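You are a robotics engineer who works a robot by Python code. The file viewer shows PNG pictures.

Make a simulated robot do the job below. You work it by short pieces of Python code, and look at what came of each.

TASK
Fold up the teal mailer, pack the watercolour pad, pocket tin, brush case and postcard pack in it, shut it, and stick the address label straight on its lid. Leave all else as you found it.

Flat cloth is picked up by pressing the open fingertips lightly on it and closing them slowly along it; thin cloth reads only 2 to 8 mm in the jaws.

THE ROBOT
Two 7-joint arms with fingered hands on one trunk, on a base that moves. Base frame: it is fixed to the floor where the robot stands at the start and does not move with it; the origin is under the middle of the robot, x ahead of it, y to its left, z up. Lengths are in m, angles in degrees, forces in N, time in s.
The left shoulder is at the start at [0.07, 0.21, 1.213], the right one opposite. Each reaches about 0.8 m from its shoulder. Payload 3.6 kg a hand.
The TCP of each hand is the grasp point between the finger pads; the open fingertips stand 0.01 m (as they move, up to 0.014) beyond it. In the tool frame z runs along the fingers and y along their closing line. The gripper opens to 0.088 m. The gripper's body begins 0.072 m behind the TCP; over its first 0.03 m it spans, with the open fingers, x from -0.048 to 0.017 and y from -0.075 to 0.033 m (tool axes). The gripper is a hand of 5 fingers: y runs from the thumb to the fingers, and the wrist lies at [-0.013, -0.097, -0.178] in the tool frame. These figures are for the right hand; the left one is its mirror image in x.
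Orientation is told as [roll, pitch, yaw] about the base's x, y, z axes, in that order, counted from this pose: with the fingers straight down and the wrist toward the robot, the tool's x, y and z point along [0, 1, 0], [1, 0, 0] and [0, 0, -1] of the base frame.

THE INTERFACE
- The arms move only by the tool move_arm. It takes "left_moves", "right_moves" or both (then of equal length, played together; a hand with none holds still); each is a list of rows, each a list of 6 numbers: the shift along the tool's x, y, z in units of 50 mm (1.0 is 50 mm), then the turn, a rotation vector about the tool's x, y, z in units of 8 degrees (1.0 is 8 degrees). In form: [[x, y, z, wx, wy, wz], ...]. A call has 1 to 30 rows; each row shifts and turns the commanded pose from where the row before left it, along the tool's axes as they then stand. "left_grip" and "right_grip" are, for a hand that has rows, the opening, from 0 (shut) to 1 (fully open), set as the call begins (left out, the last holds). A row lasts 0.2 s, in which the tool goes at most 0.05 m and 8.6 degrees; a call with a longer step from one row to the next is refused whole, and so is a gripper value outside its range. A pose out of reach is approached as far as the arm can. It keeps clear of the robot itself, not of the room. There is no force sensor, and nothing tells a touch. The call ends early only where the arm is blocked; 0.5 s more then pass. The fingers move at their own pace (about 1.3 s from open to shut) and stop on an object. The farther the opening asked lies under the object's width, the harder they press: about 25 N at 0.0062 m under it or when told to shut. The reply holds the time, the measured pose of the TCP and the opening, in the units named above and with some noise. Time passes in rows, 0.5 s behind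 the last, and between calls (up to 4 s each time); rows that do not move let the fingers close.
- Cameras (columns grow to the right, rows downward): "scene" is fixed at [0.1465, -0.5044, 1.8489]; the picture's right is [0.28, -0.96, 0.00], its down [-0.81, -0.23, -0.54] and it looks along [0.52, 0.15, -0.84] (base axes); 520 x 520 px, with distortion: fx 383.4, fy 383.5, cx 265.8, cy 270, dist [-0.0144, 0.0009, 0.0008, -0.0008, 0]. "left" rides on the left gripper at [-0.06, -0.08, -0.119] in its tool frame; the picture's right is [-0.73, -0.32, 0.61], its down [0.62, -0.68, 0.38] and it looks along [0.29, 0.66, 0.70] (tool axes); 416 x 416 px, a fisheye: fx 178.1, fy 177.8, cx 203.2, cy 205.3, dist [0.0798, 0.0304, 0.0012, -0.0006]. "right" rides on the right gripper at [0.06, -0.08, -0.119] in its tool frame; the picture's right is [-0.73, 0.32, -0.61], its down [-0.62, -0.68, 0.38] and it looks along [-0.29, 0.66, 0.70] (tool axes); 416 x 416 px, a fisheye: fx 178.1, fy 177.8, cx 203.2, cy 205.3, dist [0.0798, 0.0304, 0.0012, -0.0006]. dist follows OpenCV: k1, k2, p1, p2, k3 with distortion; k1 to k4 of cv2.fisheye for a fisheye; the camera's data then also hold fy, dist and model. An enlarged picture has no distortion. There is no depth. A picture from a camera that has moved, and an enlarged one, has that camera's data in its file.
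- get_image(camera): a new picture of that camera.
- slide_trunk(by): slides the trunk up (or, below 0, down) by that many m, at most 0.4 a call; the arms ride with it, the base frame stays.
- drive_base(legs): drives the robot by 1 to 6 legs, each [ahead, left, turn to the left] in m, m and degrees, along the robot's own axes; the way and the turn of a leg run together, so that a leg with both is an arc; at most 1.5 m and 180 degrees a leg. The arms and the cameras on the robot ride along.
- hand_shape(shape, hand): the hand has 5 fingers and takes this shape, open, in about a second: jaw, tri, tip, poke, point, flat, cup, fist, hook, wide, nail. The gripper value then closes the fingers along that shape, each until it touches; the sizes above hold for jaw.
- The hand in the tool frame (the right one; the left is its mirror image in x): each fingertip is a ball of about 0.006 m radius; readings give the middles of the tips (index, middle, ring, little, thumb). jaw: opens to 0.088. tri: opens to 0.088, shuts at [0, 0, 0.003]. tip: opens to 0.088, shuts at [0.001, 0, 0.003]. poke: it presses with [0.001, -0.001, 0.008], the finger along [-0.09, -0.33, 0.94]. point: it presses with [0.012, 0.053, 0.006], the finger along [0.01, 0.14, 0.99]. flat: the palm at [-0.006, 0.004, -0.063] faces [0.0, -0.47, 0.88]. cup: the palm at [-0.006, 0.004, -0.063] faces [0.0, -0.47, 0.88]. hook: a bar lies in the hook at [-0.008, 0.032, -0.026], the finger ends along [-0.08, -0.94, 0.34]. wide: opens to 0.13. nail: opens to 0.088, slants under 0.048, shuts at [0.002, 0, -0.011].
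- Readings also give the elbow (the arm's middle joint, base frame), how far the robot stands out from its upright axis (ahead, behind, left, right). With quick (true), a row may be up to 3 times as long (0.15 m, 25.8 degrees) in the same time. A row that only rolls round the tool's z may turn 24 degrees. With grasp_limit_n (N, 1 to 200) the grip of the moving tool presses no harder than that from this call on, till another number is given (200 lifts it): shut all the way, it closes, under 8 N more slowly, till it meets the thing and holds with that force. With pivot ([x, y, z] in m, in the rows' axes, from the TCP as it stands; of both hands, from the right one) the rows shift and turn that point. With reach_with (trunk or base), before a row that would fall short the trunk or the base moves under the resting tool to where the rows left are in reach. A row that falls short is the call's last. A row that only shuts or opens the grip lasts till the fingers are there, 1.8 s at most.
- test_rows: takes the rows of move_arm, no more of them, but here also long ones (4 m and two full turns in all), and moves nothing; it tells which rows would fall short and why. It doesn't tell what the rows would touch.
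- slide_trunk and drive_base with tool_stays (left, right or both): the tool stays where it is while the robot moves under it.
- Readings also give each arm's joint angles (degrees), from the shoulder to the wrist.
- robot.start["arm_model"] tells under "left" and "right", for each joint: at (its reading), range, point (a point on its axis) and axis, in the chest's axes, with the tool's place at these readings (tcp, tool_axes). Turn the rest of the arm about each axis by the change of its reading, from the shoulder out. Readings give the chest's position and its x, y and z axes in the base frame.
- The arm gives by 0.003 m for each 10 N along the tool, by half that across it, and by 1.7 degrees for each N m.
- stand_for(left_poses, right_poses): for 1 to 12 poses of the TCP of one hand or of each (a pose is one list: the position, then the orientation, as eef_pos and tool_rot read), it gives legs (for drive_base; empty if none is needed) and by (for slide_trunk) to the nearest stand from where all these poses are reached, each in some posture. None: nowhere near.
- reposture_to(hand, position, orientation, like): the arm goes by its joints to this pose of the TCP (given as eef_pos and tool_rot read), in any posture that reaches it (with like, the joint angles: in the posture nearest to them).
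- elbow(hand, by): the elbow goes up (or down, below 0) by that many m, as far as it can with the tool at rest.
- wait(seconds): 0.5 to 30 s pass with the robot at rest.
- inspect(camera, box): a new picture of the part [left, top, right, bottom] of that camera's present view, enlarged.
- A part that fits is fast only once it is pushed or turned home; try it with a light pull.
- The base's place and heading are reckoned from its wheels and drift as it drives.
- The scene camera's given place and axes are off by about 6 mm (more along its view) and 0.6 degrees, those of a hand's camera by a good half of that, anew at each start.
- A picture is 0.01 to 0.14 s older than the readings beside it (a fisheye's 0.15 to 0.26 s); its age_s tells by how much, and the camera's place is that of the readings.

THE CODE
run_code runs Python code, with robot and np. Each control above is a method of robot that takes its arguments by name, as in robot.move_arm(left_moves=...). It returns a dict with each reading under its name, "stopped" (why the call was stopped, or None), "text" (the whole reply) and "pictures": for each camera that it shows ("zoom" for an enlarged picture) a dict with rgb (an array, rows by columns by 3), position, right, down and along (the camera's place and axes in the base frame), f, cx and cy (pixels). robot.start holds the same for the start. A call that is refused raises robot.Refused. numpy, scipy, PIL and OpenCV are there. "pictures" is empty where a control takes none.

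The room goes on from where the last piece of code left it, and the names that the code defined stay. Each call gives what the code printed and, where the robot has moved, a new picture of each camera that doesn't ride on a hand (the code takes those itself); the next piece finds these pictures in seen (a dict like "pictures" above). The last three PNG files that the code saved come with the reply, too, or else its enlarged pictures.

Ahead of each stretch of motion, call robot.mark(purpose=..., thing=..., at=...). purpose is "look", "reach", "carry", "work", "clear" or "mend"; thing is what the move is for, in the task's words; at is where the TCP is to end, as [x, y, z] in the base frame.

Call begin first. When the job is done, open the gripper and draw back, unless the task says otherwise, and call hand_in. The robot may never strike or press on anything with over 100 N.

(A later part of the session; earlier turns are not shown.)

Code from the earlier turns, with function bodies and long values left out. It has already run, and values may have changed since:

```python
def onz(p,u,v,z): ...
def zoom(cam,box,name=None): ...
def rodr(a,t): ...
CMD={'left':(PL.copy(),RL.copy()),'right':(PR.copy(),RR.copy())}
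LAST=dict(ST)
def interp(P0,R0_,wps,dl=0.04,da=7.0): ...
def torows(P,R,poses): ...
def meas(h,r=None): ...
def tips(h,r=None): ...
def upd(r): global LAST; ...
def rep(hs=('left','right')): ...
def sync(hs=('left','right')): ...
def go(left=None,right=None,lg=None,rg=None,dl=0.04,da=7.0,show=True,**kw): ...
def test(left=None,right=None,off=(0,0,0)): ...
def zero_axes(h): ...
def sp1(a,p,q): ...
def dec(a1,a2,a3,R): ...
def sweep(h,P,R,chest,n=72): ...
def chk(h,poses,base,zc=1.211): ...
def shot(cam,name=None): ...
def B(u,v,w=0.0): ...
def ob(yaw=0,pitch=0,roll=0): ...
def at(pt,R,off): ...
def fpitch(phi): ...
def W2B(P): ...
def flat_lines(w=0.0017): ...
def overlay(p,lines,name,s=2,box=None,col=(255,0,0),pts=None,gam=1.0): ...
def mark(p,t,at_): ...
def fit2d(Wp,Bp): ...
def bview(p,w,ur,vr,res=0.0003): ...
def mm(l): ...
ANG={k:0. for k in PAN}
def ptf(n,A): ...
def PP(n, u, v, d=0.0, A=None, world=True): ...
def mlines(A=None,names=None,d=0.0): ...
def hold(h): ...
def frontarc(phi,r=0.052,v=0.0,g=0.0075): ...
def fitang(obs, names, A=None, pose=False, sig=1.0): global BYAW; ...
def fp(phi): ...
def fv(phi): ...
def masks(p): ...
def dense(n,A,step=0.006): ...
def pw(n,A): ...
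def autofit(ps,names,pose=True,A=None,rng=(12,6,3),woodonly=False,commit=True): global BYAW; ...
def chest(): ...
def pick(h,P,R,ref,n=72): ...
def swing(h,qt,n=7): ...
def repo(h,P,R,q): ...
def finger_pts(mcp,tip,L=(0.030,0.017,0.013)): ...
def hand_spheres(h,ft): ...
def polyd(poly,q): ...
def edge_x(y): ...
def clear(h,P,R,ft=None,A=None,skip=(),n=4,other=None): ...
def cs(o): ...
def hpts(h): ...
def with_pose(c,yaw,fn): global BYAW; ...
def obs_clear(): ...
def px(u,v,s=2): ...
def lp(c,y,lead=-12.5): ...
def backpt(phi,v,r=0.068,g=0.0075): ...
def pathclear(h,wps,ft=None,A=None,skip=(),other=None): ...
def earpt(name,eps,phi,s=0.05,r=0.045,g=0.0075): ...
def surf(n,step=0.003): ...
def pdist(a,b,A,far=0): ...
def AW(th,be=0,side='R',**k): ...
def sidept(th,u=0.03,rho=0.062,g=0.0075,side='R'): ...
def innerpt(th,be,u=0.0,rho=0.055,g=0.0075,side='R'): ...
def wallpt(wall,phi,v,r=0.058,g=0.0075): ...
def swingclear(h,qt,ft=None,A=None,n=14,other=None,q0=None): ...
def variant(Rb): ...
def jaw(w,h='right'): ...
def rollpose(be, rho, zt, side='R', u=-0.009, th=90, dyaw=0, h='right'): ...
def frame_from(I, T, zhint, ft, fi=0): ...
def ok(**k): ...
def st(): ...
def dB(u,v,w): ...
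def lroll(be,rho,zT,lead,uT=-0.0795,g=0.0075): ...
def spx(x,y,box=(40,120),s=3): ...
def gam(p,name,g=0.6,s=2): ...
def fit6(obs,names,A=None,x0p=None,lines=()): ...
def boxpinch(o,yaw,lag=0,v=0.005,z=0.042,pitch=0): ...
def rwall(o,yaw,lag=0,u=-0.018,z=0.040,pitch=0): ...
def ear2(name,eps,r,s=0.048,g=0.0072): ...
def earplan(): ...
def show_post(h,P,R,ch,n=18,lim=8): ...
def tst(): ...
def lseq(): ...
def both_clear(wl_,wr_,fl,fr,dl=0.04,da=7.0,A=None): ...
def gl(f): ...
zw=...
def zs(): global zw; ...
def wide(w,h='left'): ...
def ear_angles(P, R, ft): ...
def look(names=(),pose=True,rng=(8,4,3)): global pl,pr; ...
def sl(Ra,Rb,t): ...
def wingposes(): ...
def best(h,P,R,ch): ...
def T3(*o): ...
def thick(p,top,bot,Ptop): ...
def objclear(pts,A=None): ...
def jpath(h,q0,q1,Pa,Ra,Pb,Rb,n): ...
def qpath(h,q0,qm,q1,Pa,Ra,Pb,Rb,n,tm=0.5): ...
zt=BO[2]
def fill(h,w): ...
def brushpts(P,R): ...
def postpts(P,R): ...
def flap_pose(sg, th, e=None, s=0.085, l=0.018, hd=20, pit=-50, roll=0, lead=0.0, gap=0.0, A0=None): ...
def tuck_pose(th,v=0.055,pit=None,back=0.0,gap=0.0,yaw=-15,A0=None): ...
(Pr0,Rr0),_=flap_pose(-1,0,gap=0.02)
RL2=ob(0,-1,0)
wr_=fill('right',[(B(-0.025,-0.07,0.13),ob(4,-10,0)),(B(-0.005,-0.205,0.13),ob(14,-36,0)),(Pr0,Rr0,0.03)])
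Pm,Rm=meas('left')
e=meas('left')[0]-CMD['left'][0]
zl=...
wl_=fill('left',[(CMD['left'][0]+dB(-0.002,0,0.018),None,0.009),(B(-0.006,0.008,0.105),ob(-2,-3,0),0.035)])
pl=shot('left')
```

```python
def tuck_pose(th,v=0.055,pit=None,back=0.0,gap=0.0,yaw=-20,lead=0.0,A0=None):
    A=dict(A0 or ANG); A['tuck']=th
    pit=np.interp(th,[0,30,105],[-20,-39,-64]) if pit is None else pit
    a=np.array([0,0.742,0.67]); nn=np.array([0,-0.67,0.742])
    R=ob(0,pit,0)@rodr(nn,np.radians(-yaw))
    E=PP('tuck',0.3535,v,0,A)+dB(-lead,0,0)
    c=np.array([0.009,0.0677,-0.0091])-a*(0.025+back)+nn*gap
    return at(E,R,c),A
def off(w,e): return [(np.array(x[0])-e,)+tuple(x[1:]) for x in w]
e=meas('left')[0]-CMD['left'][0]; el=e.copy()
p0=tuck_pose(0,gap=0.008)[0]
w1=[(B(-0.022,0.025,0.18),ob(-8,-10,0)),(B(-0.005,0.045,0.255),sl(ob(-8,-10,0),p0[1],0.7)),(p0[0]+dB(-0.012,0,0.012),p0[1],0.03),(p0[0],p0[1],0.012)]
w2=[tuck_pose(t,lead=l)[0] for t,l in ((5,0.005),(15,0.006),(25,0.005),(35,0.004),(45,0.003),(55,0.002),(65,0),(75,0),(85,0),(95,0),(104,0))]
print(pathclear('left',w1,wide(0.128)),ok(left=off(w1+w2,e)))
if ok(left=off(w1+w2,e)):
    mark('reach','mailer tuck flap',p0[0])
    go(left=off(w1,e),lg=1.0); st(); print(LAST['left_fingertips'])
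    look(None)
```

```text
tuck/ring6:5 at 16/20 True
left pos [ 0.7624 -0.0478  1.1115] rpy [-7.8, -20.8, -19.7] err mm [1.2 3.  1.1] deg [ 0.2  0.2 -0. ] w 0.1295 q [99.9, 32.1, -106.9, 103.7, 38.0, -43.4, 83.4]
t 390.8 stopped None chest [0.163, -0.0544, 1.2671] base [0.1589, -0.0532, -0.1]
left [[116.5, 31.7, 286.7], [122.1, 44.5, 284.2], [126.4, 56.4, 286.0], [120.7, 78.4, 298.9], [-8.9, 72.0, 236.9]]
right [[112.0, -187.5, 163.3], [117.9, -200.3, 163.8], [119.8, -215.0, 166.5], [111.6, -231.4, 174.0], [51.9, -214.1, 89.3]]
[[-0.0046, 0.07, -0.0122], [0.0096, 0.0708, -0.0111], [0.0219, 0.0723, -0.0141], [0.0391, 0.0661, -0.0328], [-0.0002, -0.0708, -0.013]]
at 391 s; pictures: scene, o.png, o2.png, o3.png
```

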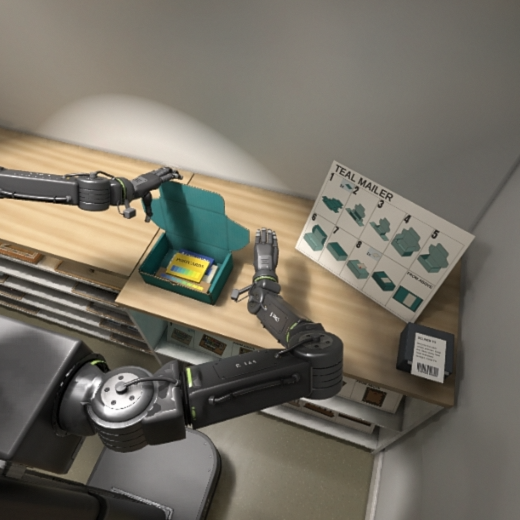

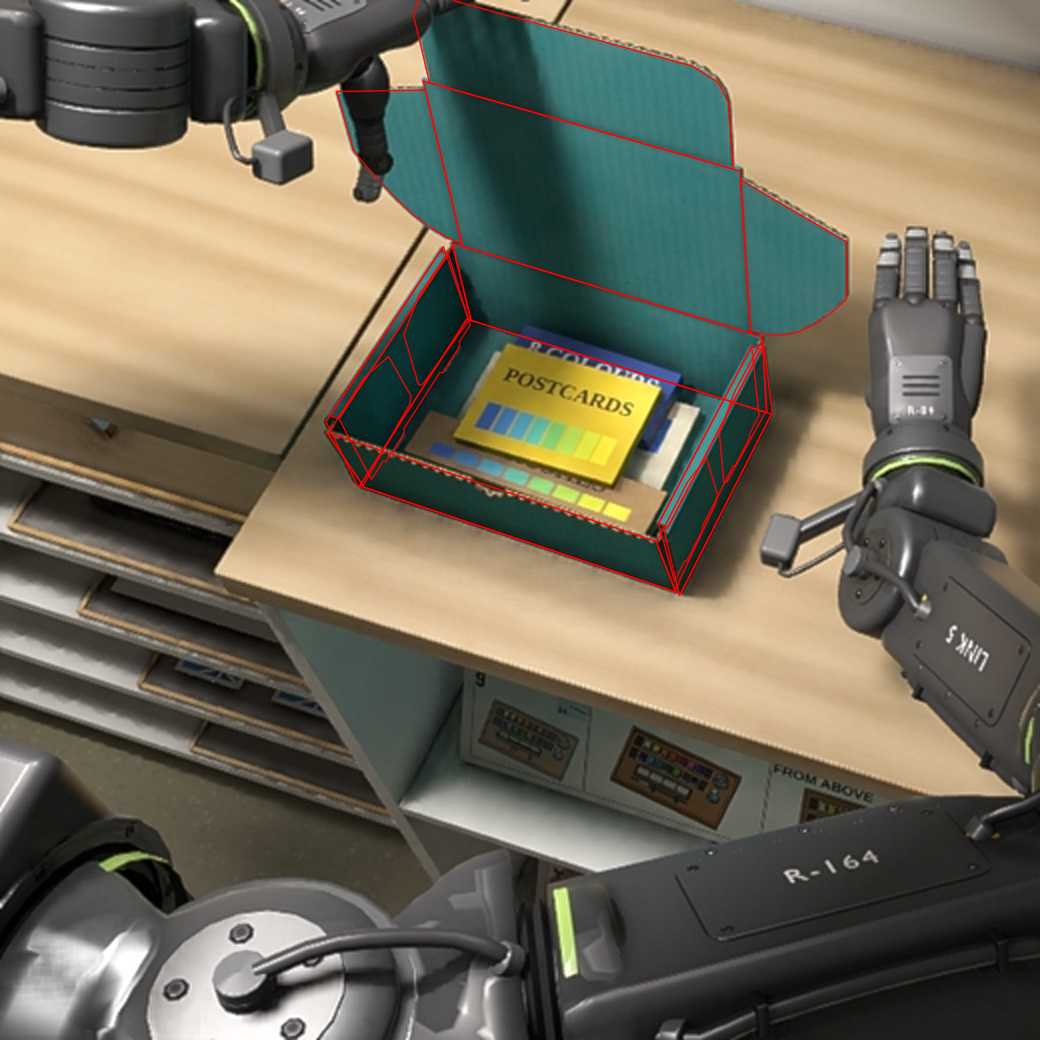

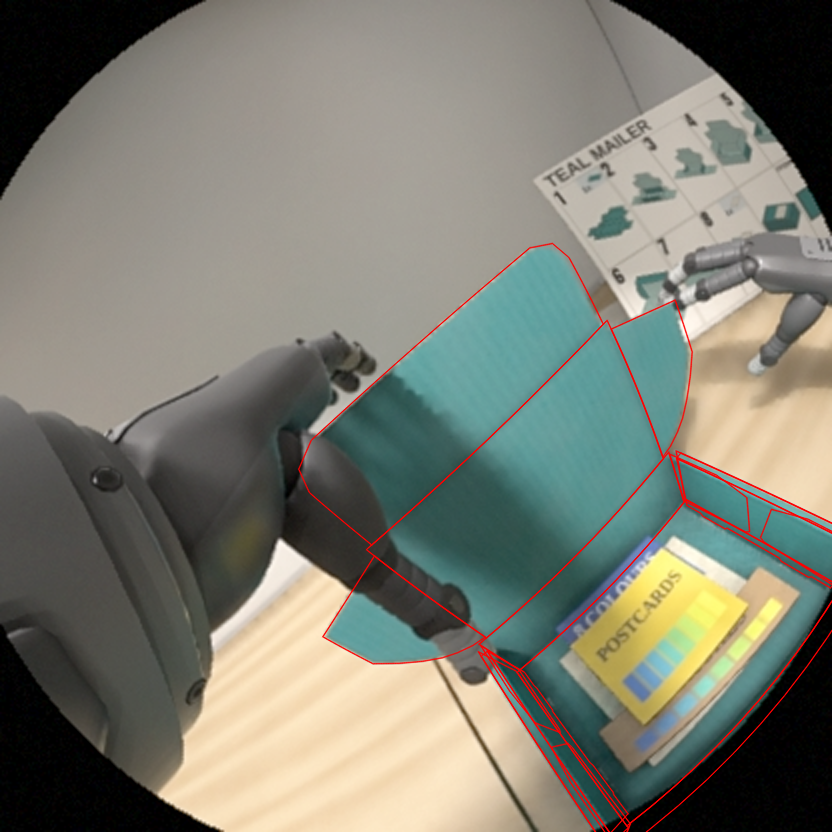

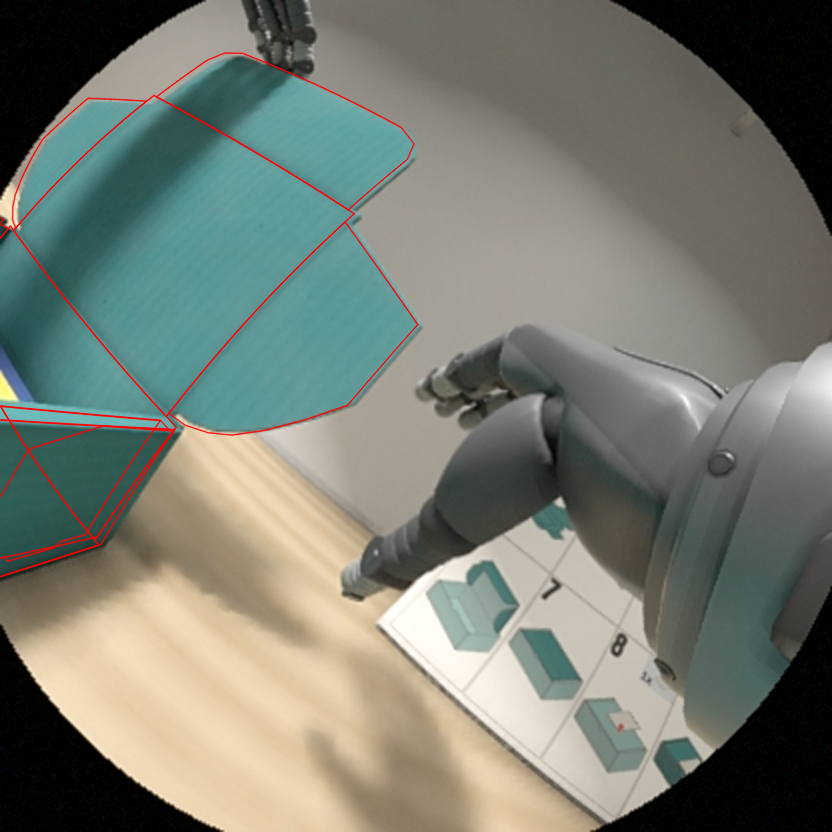

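```python
e=meas('left')[0]-CMD['left'][0]
w2=[tuck_pose(t,lead=l,gap=-0.002)[0] for t,l in ((0,0.002),(6,0.006),(15,0.007),(25,0.005),(35,0.004),(45,0.003),(52,0.002))]
mark('work','mailer tuck flap',tuck_pose(104)[0][0])
go(left=off(w2,e),dl=0.012); st()
ANG['tuck']=52; look(None)
```

```text
left pos [ 0.7249 -0.043   1.0743] rpy [2.1, -46.9, -25.3] err mm [0.5 3.4 9. ] deg [-0.4 -0.8 -0. ] w 0.1298 q [78.0, 37.4, -103.6, 116.0, -20.2, -58.2, 101.7]
t 392.8 stopped None chest [0.1596, -0.0543, 1.266] base [0.1588, -0.0532, -0.1]
left [[55.4, 33.3, 281.8], [61.6, 47.3, 272.3], [65.4, 61.5, 276.3], [53.6, 81.2, 284.4], [-33.1, 73.9, 170.0]]
right [[109.8, -187.2, 164.9], [115.7, -200.1, 165.4], [117.6, -214.8, 168.2], [109.5, -231.1, 175.6], [49.9, -214.0, 90.8]]
at 393 s; pictures: scene, o.png, o2.png, o3.png
```

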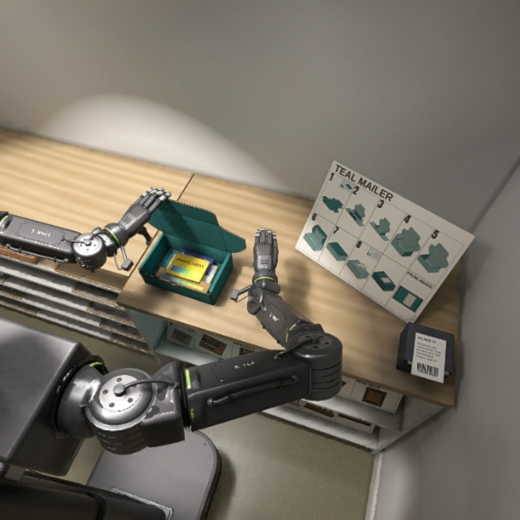

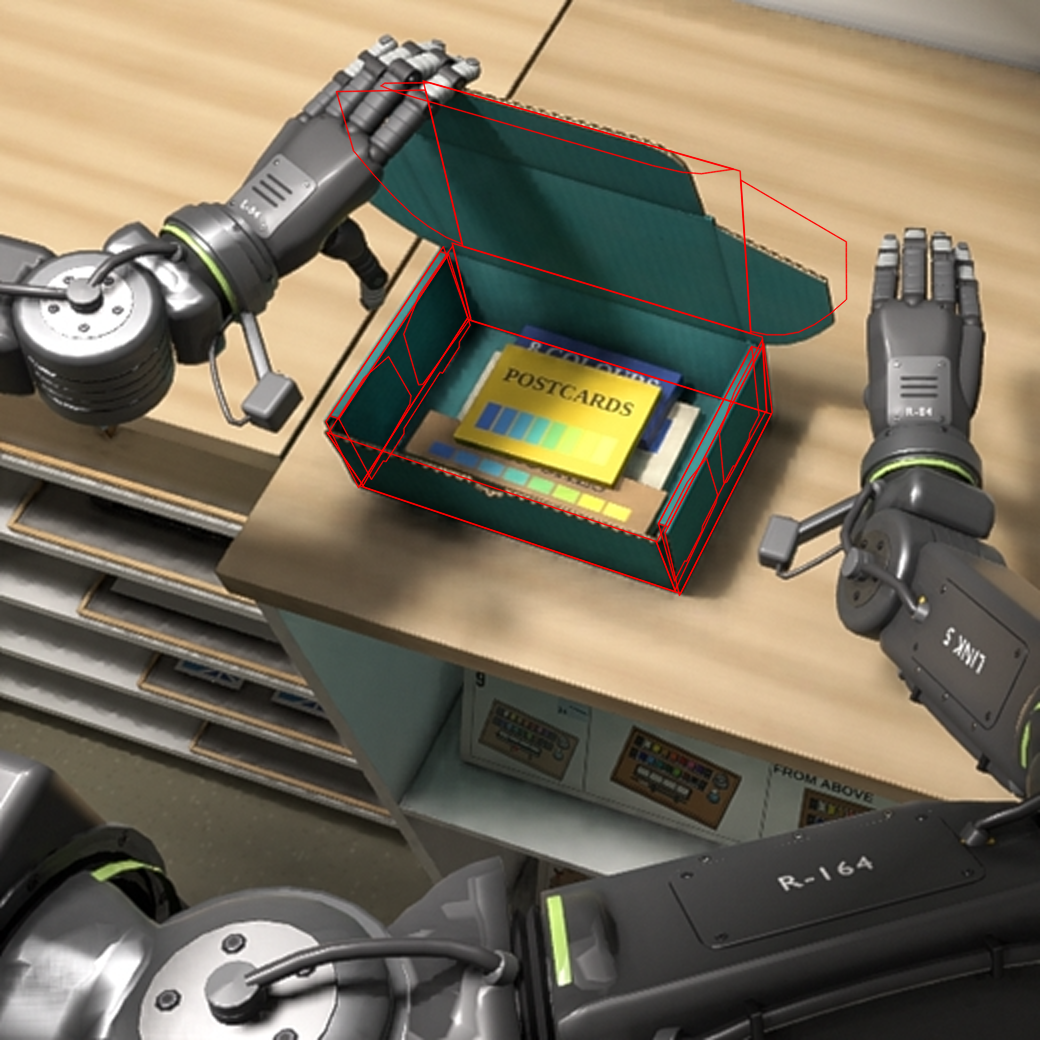

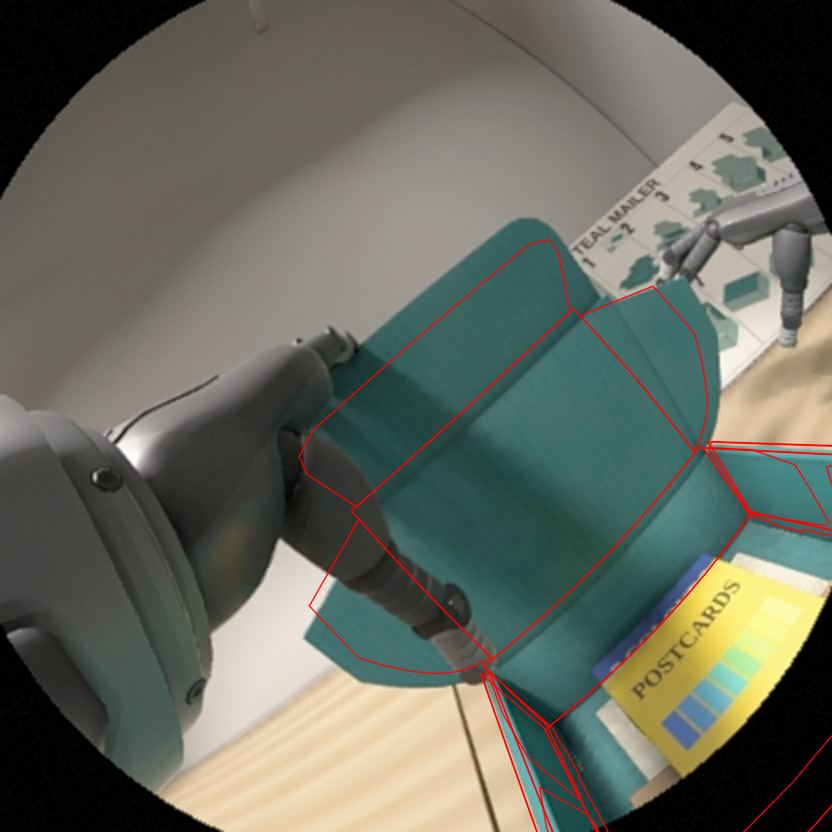

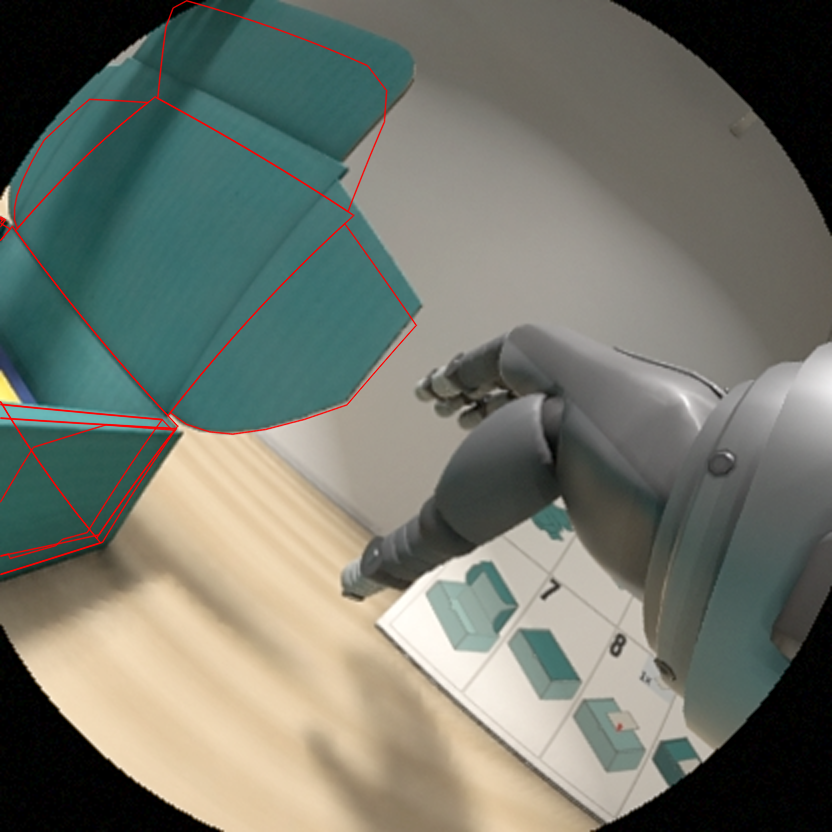

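```python
zr=zoom('right',[110,0,260,150]); gam(zr,'a.png',0.8)
z2=zoom('scene',[190,185,260,255]); gam(z2,'b.png',0.7)
zl=zoom('left',[230,90,370,230]); gam(zl,'c.png',0.7)
```

```text
at 393 s; pictures: a.png, b.png, c.png
```

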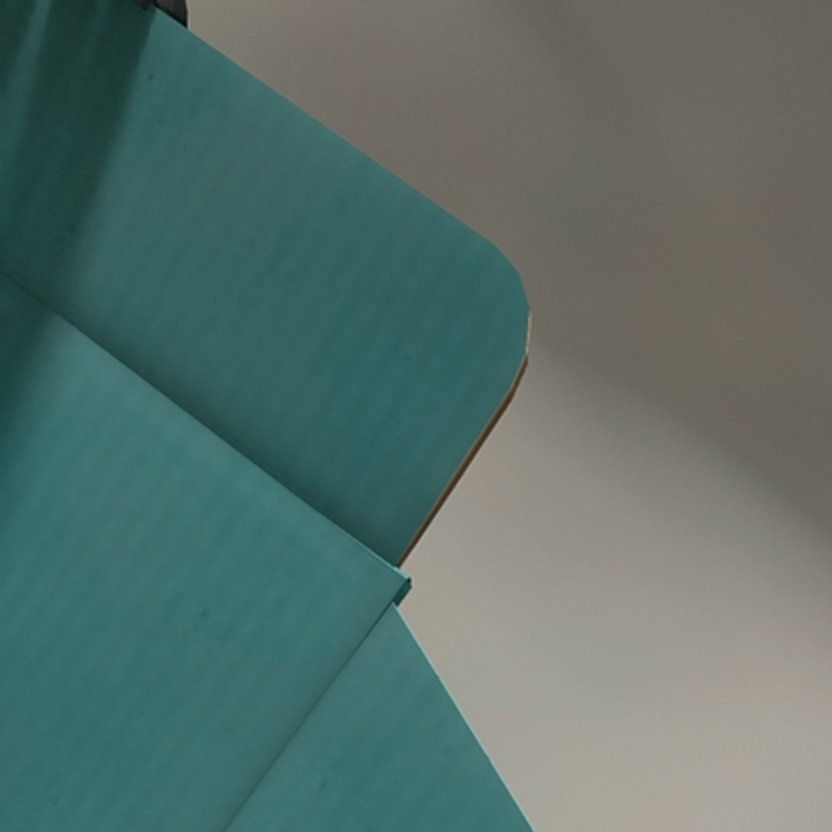

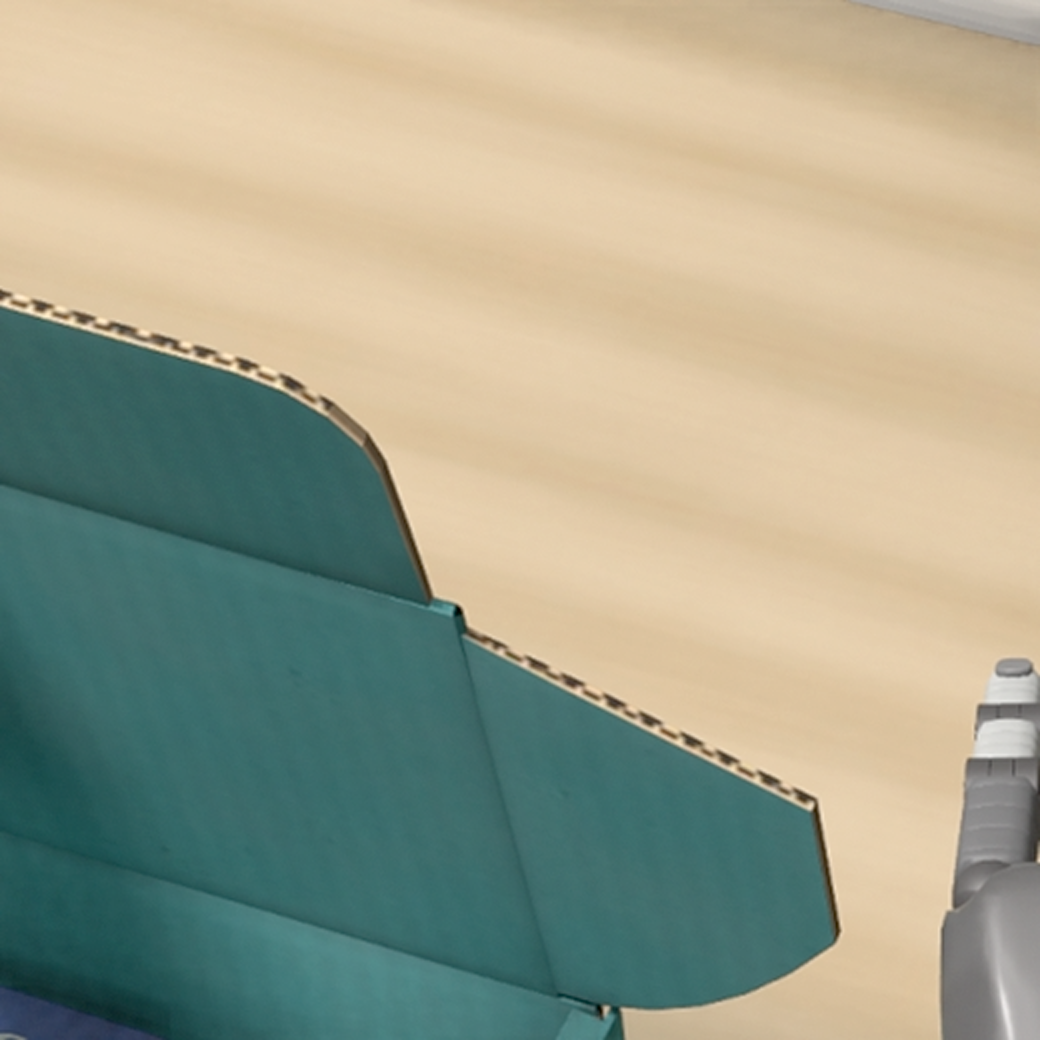

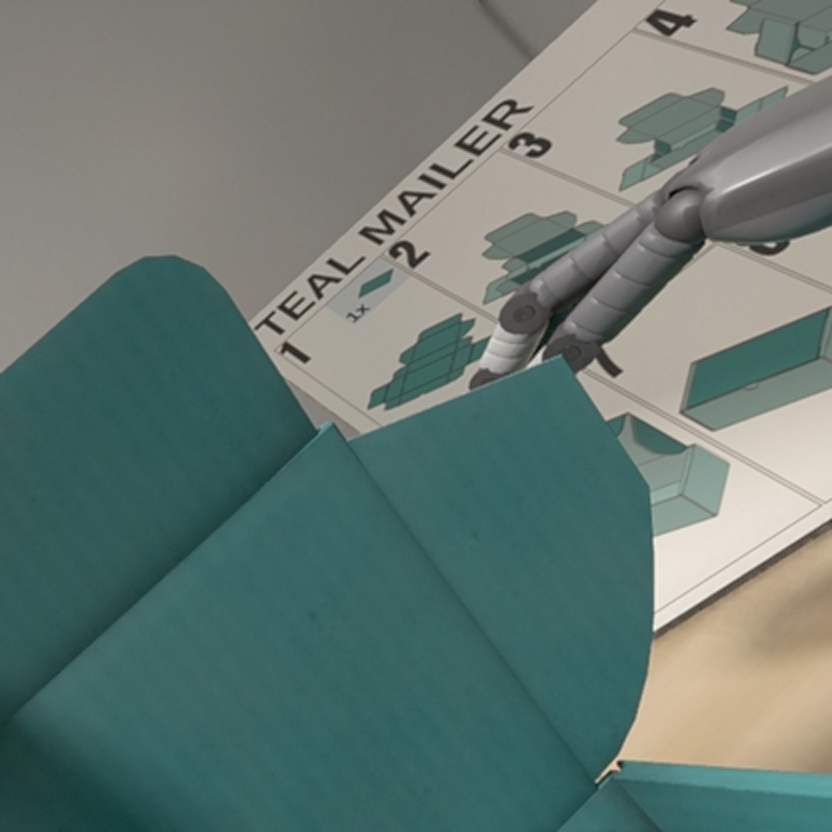

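```python
obs=[(zr,px(407,579),'lid',(285,-101.7)),(zr,px(510,397),'tuck',(334,-97.5)),(zr,px(490,243),'tuck',(353.5,-77)),
(z2,px(458,606),'lid',(285,-101.7)),(z2,px(383,467),'tuck',(334,-97.5)),(z2,px(255,368),'tuck',(353.5,-77)),(z2,px(816,806),'dustR',(255.5,-167.5)),(z2,px(838,936),'dustR',(207,-167.5)),
(zl,px(328,423),'lid',(285,-101.7)),(zl,px(562,356),'dustR',(255.5,-167.5)),(zl,px(649,487),'dustR',(207,-167.5))]
ANG['tuck']=0;ANG['lid']=15
A=fitang(obs,['lid','tuck','dustR'])
for k,p_ in (('zr',zr),('z2',z2),('zl',zl)):
    fitang([o for o in obs if o[0] is p_],['lid','tuck'])
overlay(zr,mlines(A),'a.png',2); overlay(z2,mlines(A),'b.png',2); overlay(zl,mlines(A),'c.png',2)
print(W2B(PP('tuck',0.3535,0.05,0,A)),W2B(PP('lid',0.285,0.05,0,A)))
```

```text
{'lid': np.float64(14.9), 'tuck': np.float64(2.7), 'dustR': np.float64(4.3)} [ 0.7004 -0.0949  0.8615] -3.83 res [-6.8  2.2 -4.1 -6.6 -2.6  4.2 -0.   0.1 -0.3 -3.6 -3.7  0.3 -3.3  3.
 -0.3  1.4 -5.1 -2.5 -3.8 -4.6 -5.6 -2.7]
{'lid': np.float64(14.2), 'tuck': np.float64(5.1)} [ 0.7004 -0.0949  0.8615] -3.83 res [-5.6  4.8 -4.1 -5.5 -2.9  4. ]
{'lid': np.float64(15.3), 'tuck': np.float64(1.6)} [ 0.7004 -0.0949  0.8615] -3.83 res [-1.   2.1 -0.6 -3.  -3.7  0.2 -1.3 -0.8  2.  -2.9]
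{'lid': np.float64(16.9), 'tuck': np.float64(0.0)} [ 0.7004 -0.0949  0.8615] -3.83 res [ 1.3 -4.8 -1.  -5.5 -6.  -2.6]
[0.0399 0.05   0.2791] [0.0547 0.05   0.2122]
at 393 s; pictures: a.png, b.png, c.png
```

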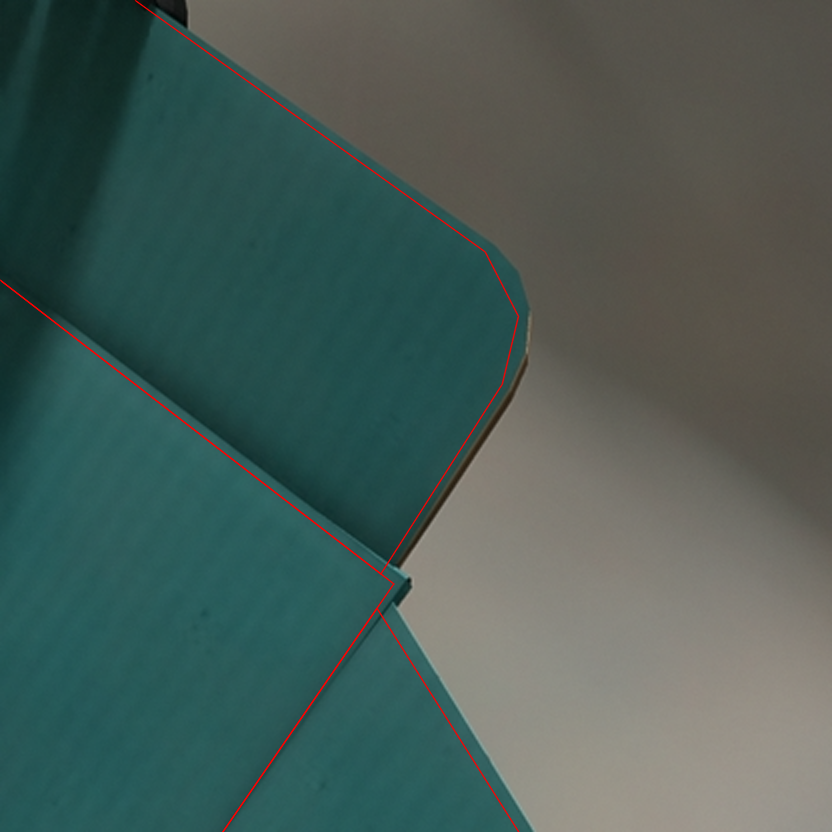

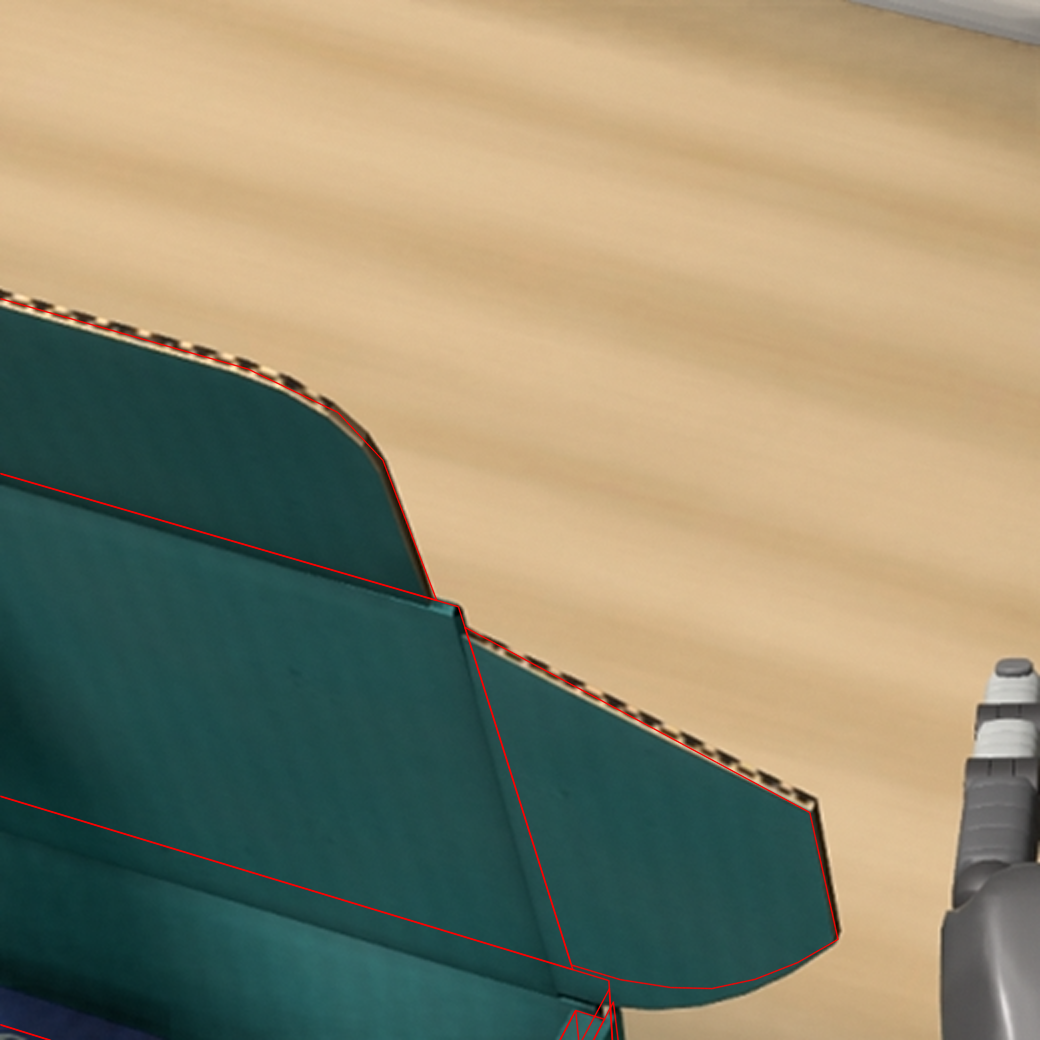

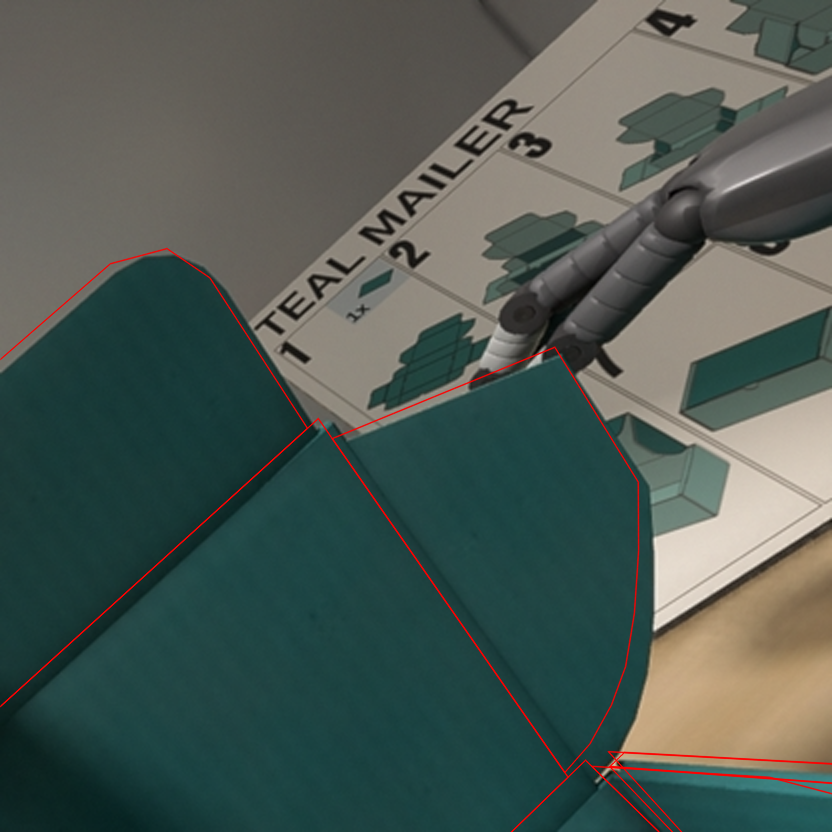

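```python
w2=[tuck_pose(t,lead=l,gap=-0.002)[0] for t,l in ((58,0.002),(64,0.002))]
go(left=off(w2,e),dl=0.006); st()
look(None)
```

```text
left pos [ 0.6751 -0.0399  1.0393] rpy [3.9, -49.9, -27.1] err mm [-1.4  3.3  4.3] deg [-0.3  0.  -0.5] w 0.1297 q [71.2, 38.9, -107.6, 121.8, -33.0, -65.8, 103.7]
t 395.7 stopped None chest [0.161, -0.0531, 1.2658] base [0.1588, -0.0532, -0.1]
left [[1.5, 33.0, 240.2], [8.2, 46.8, 239.5], [11.4, 60.2, 242.4], [-0.2, 80.8, 251.2], [-80.4, 74.1, 132.0]]
right [[110.3, -187.5, 164.9], [116.2, -200.4, 165.4], [118.1, -215.0, 168.2], [109.8, -231.4, 175.6], [50.2, -214.1, 90.9]]
at 396 s; pictures: scene, o.png, o2.png, o3.png
```

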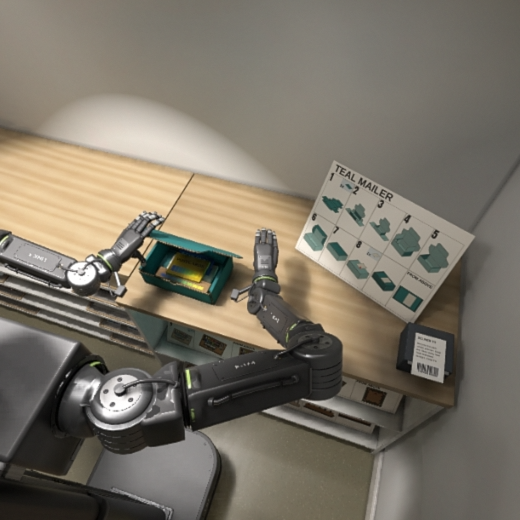

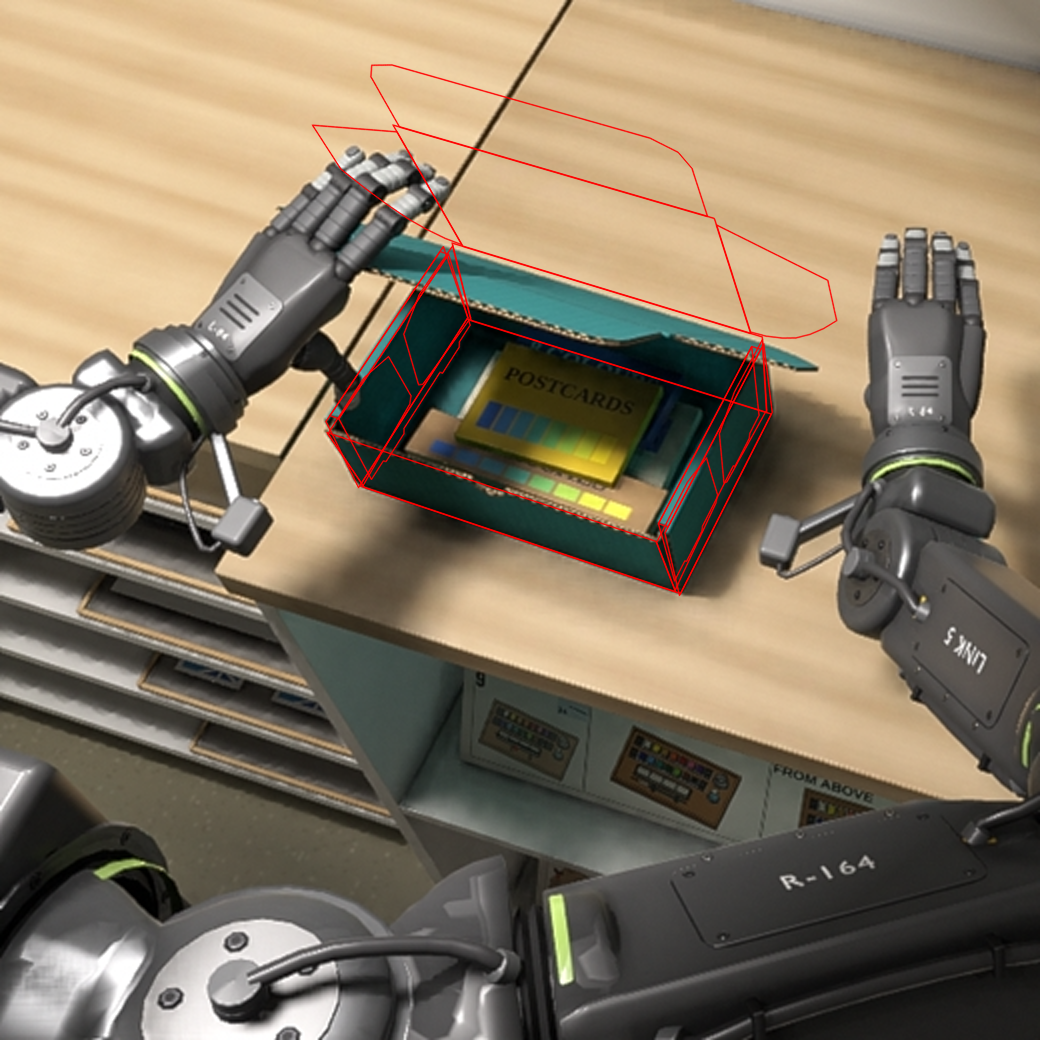

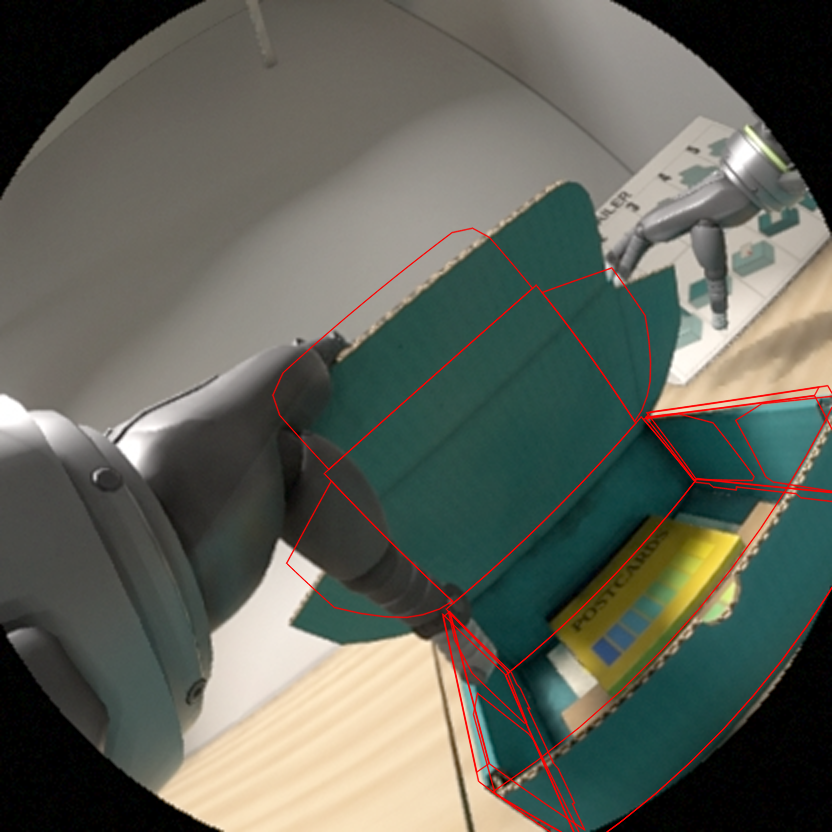

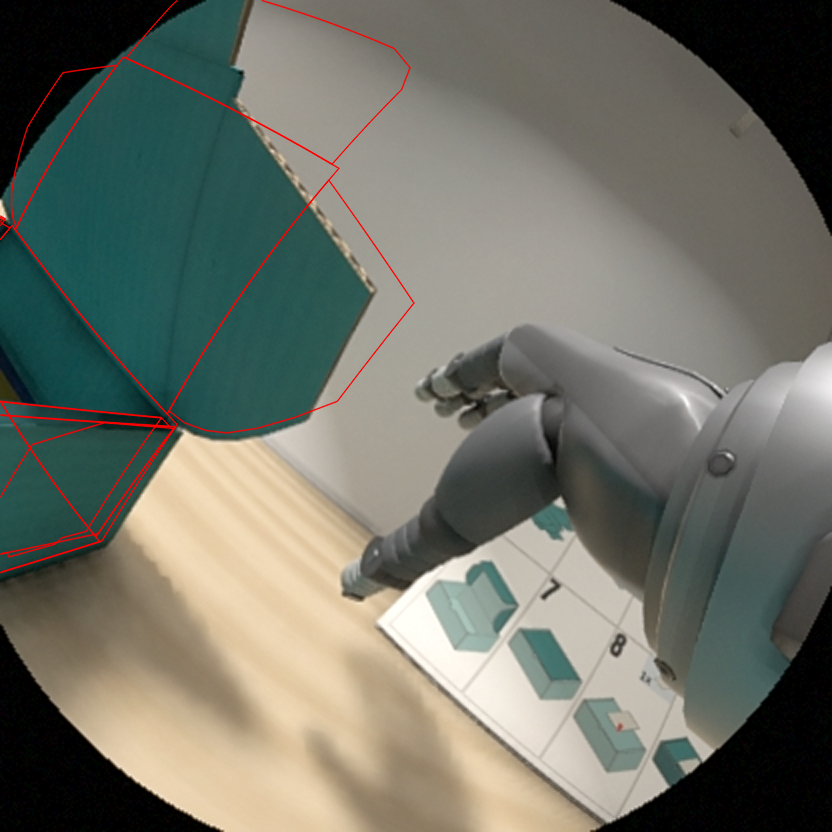

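```python
zr=zoom('right',[50,0,260,240]); gam(zr,'a.png',0.7)
z2=zoom('scene',[180,215,260,295]); gam(z2,'b.png',0.7)
zl=zoom('left',[230,70,390,230]); gam(zl,'c.png',0.7)
```

```text
at 396 s; pictures: a.png, b.png, c.png
```

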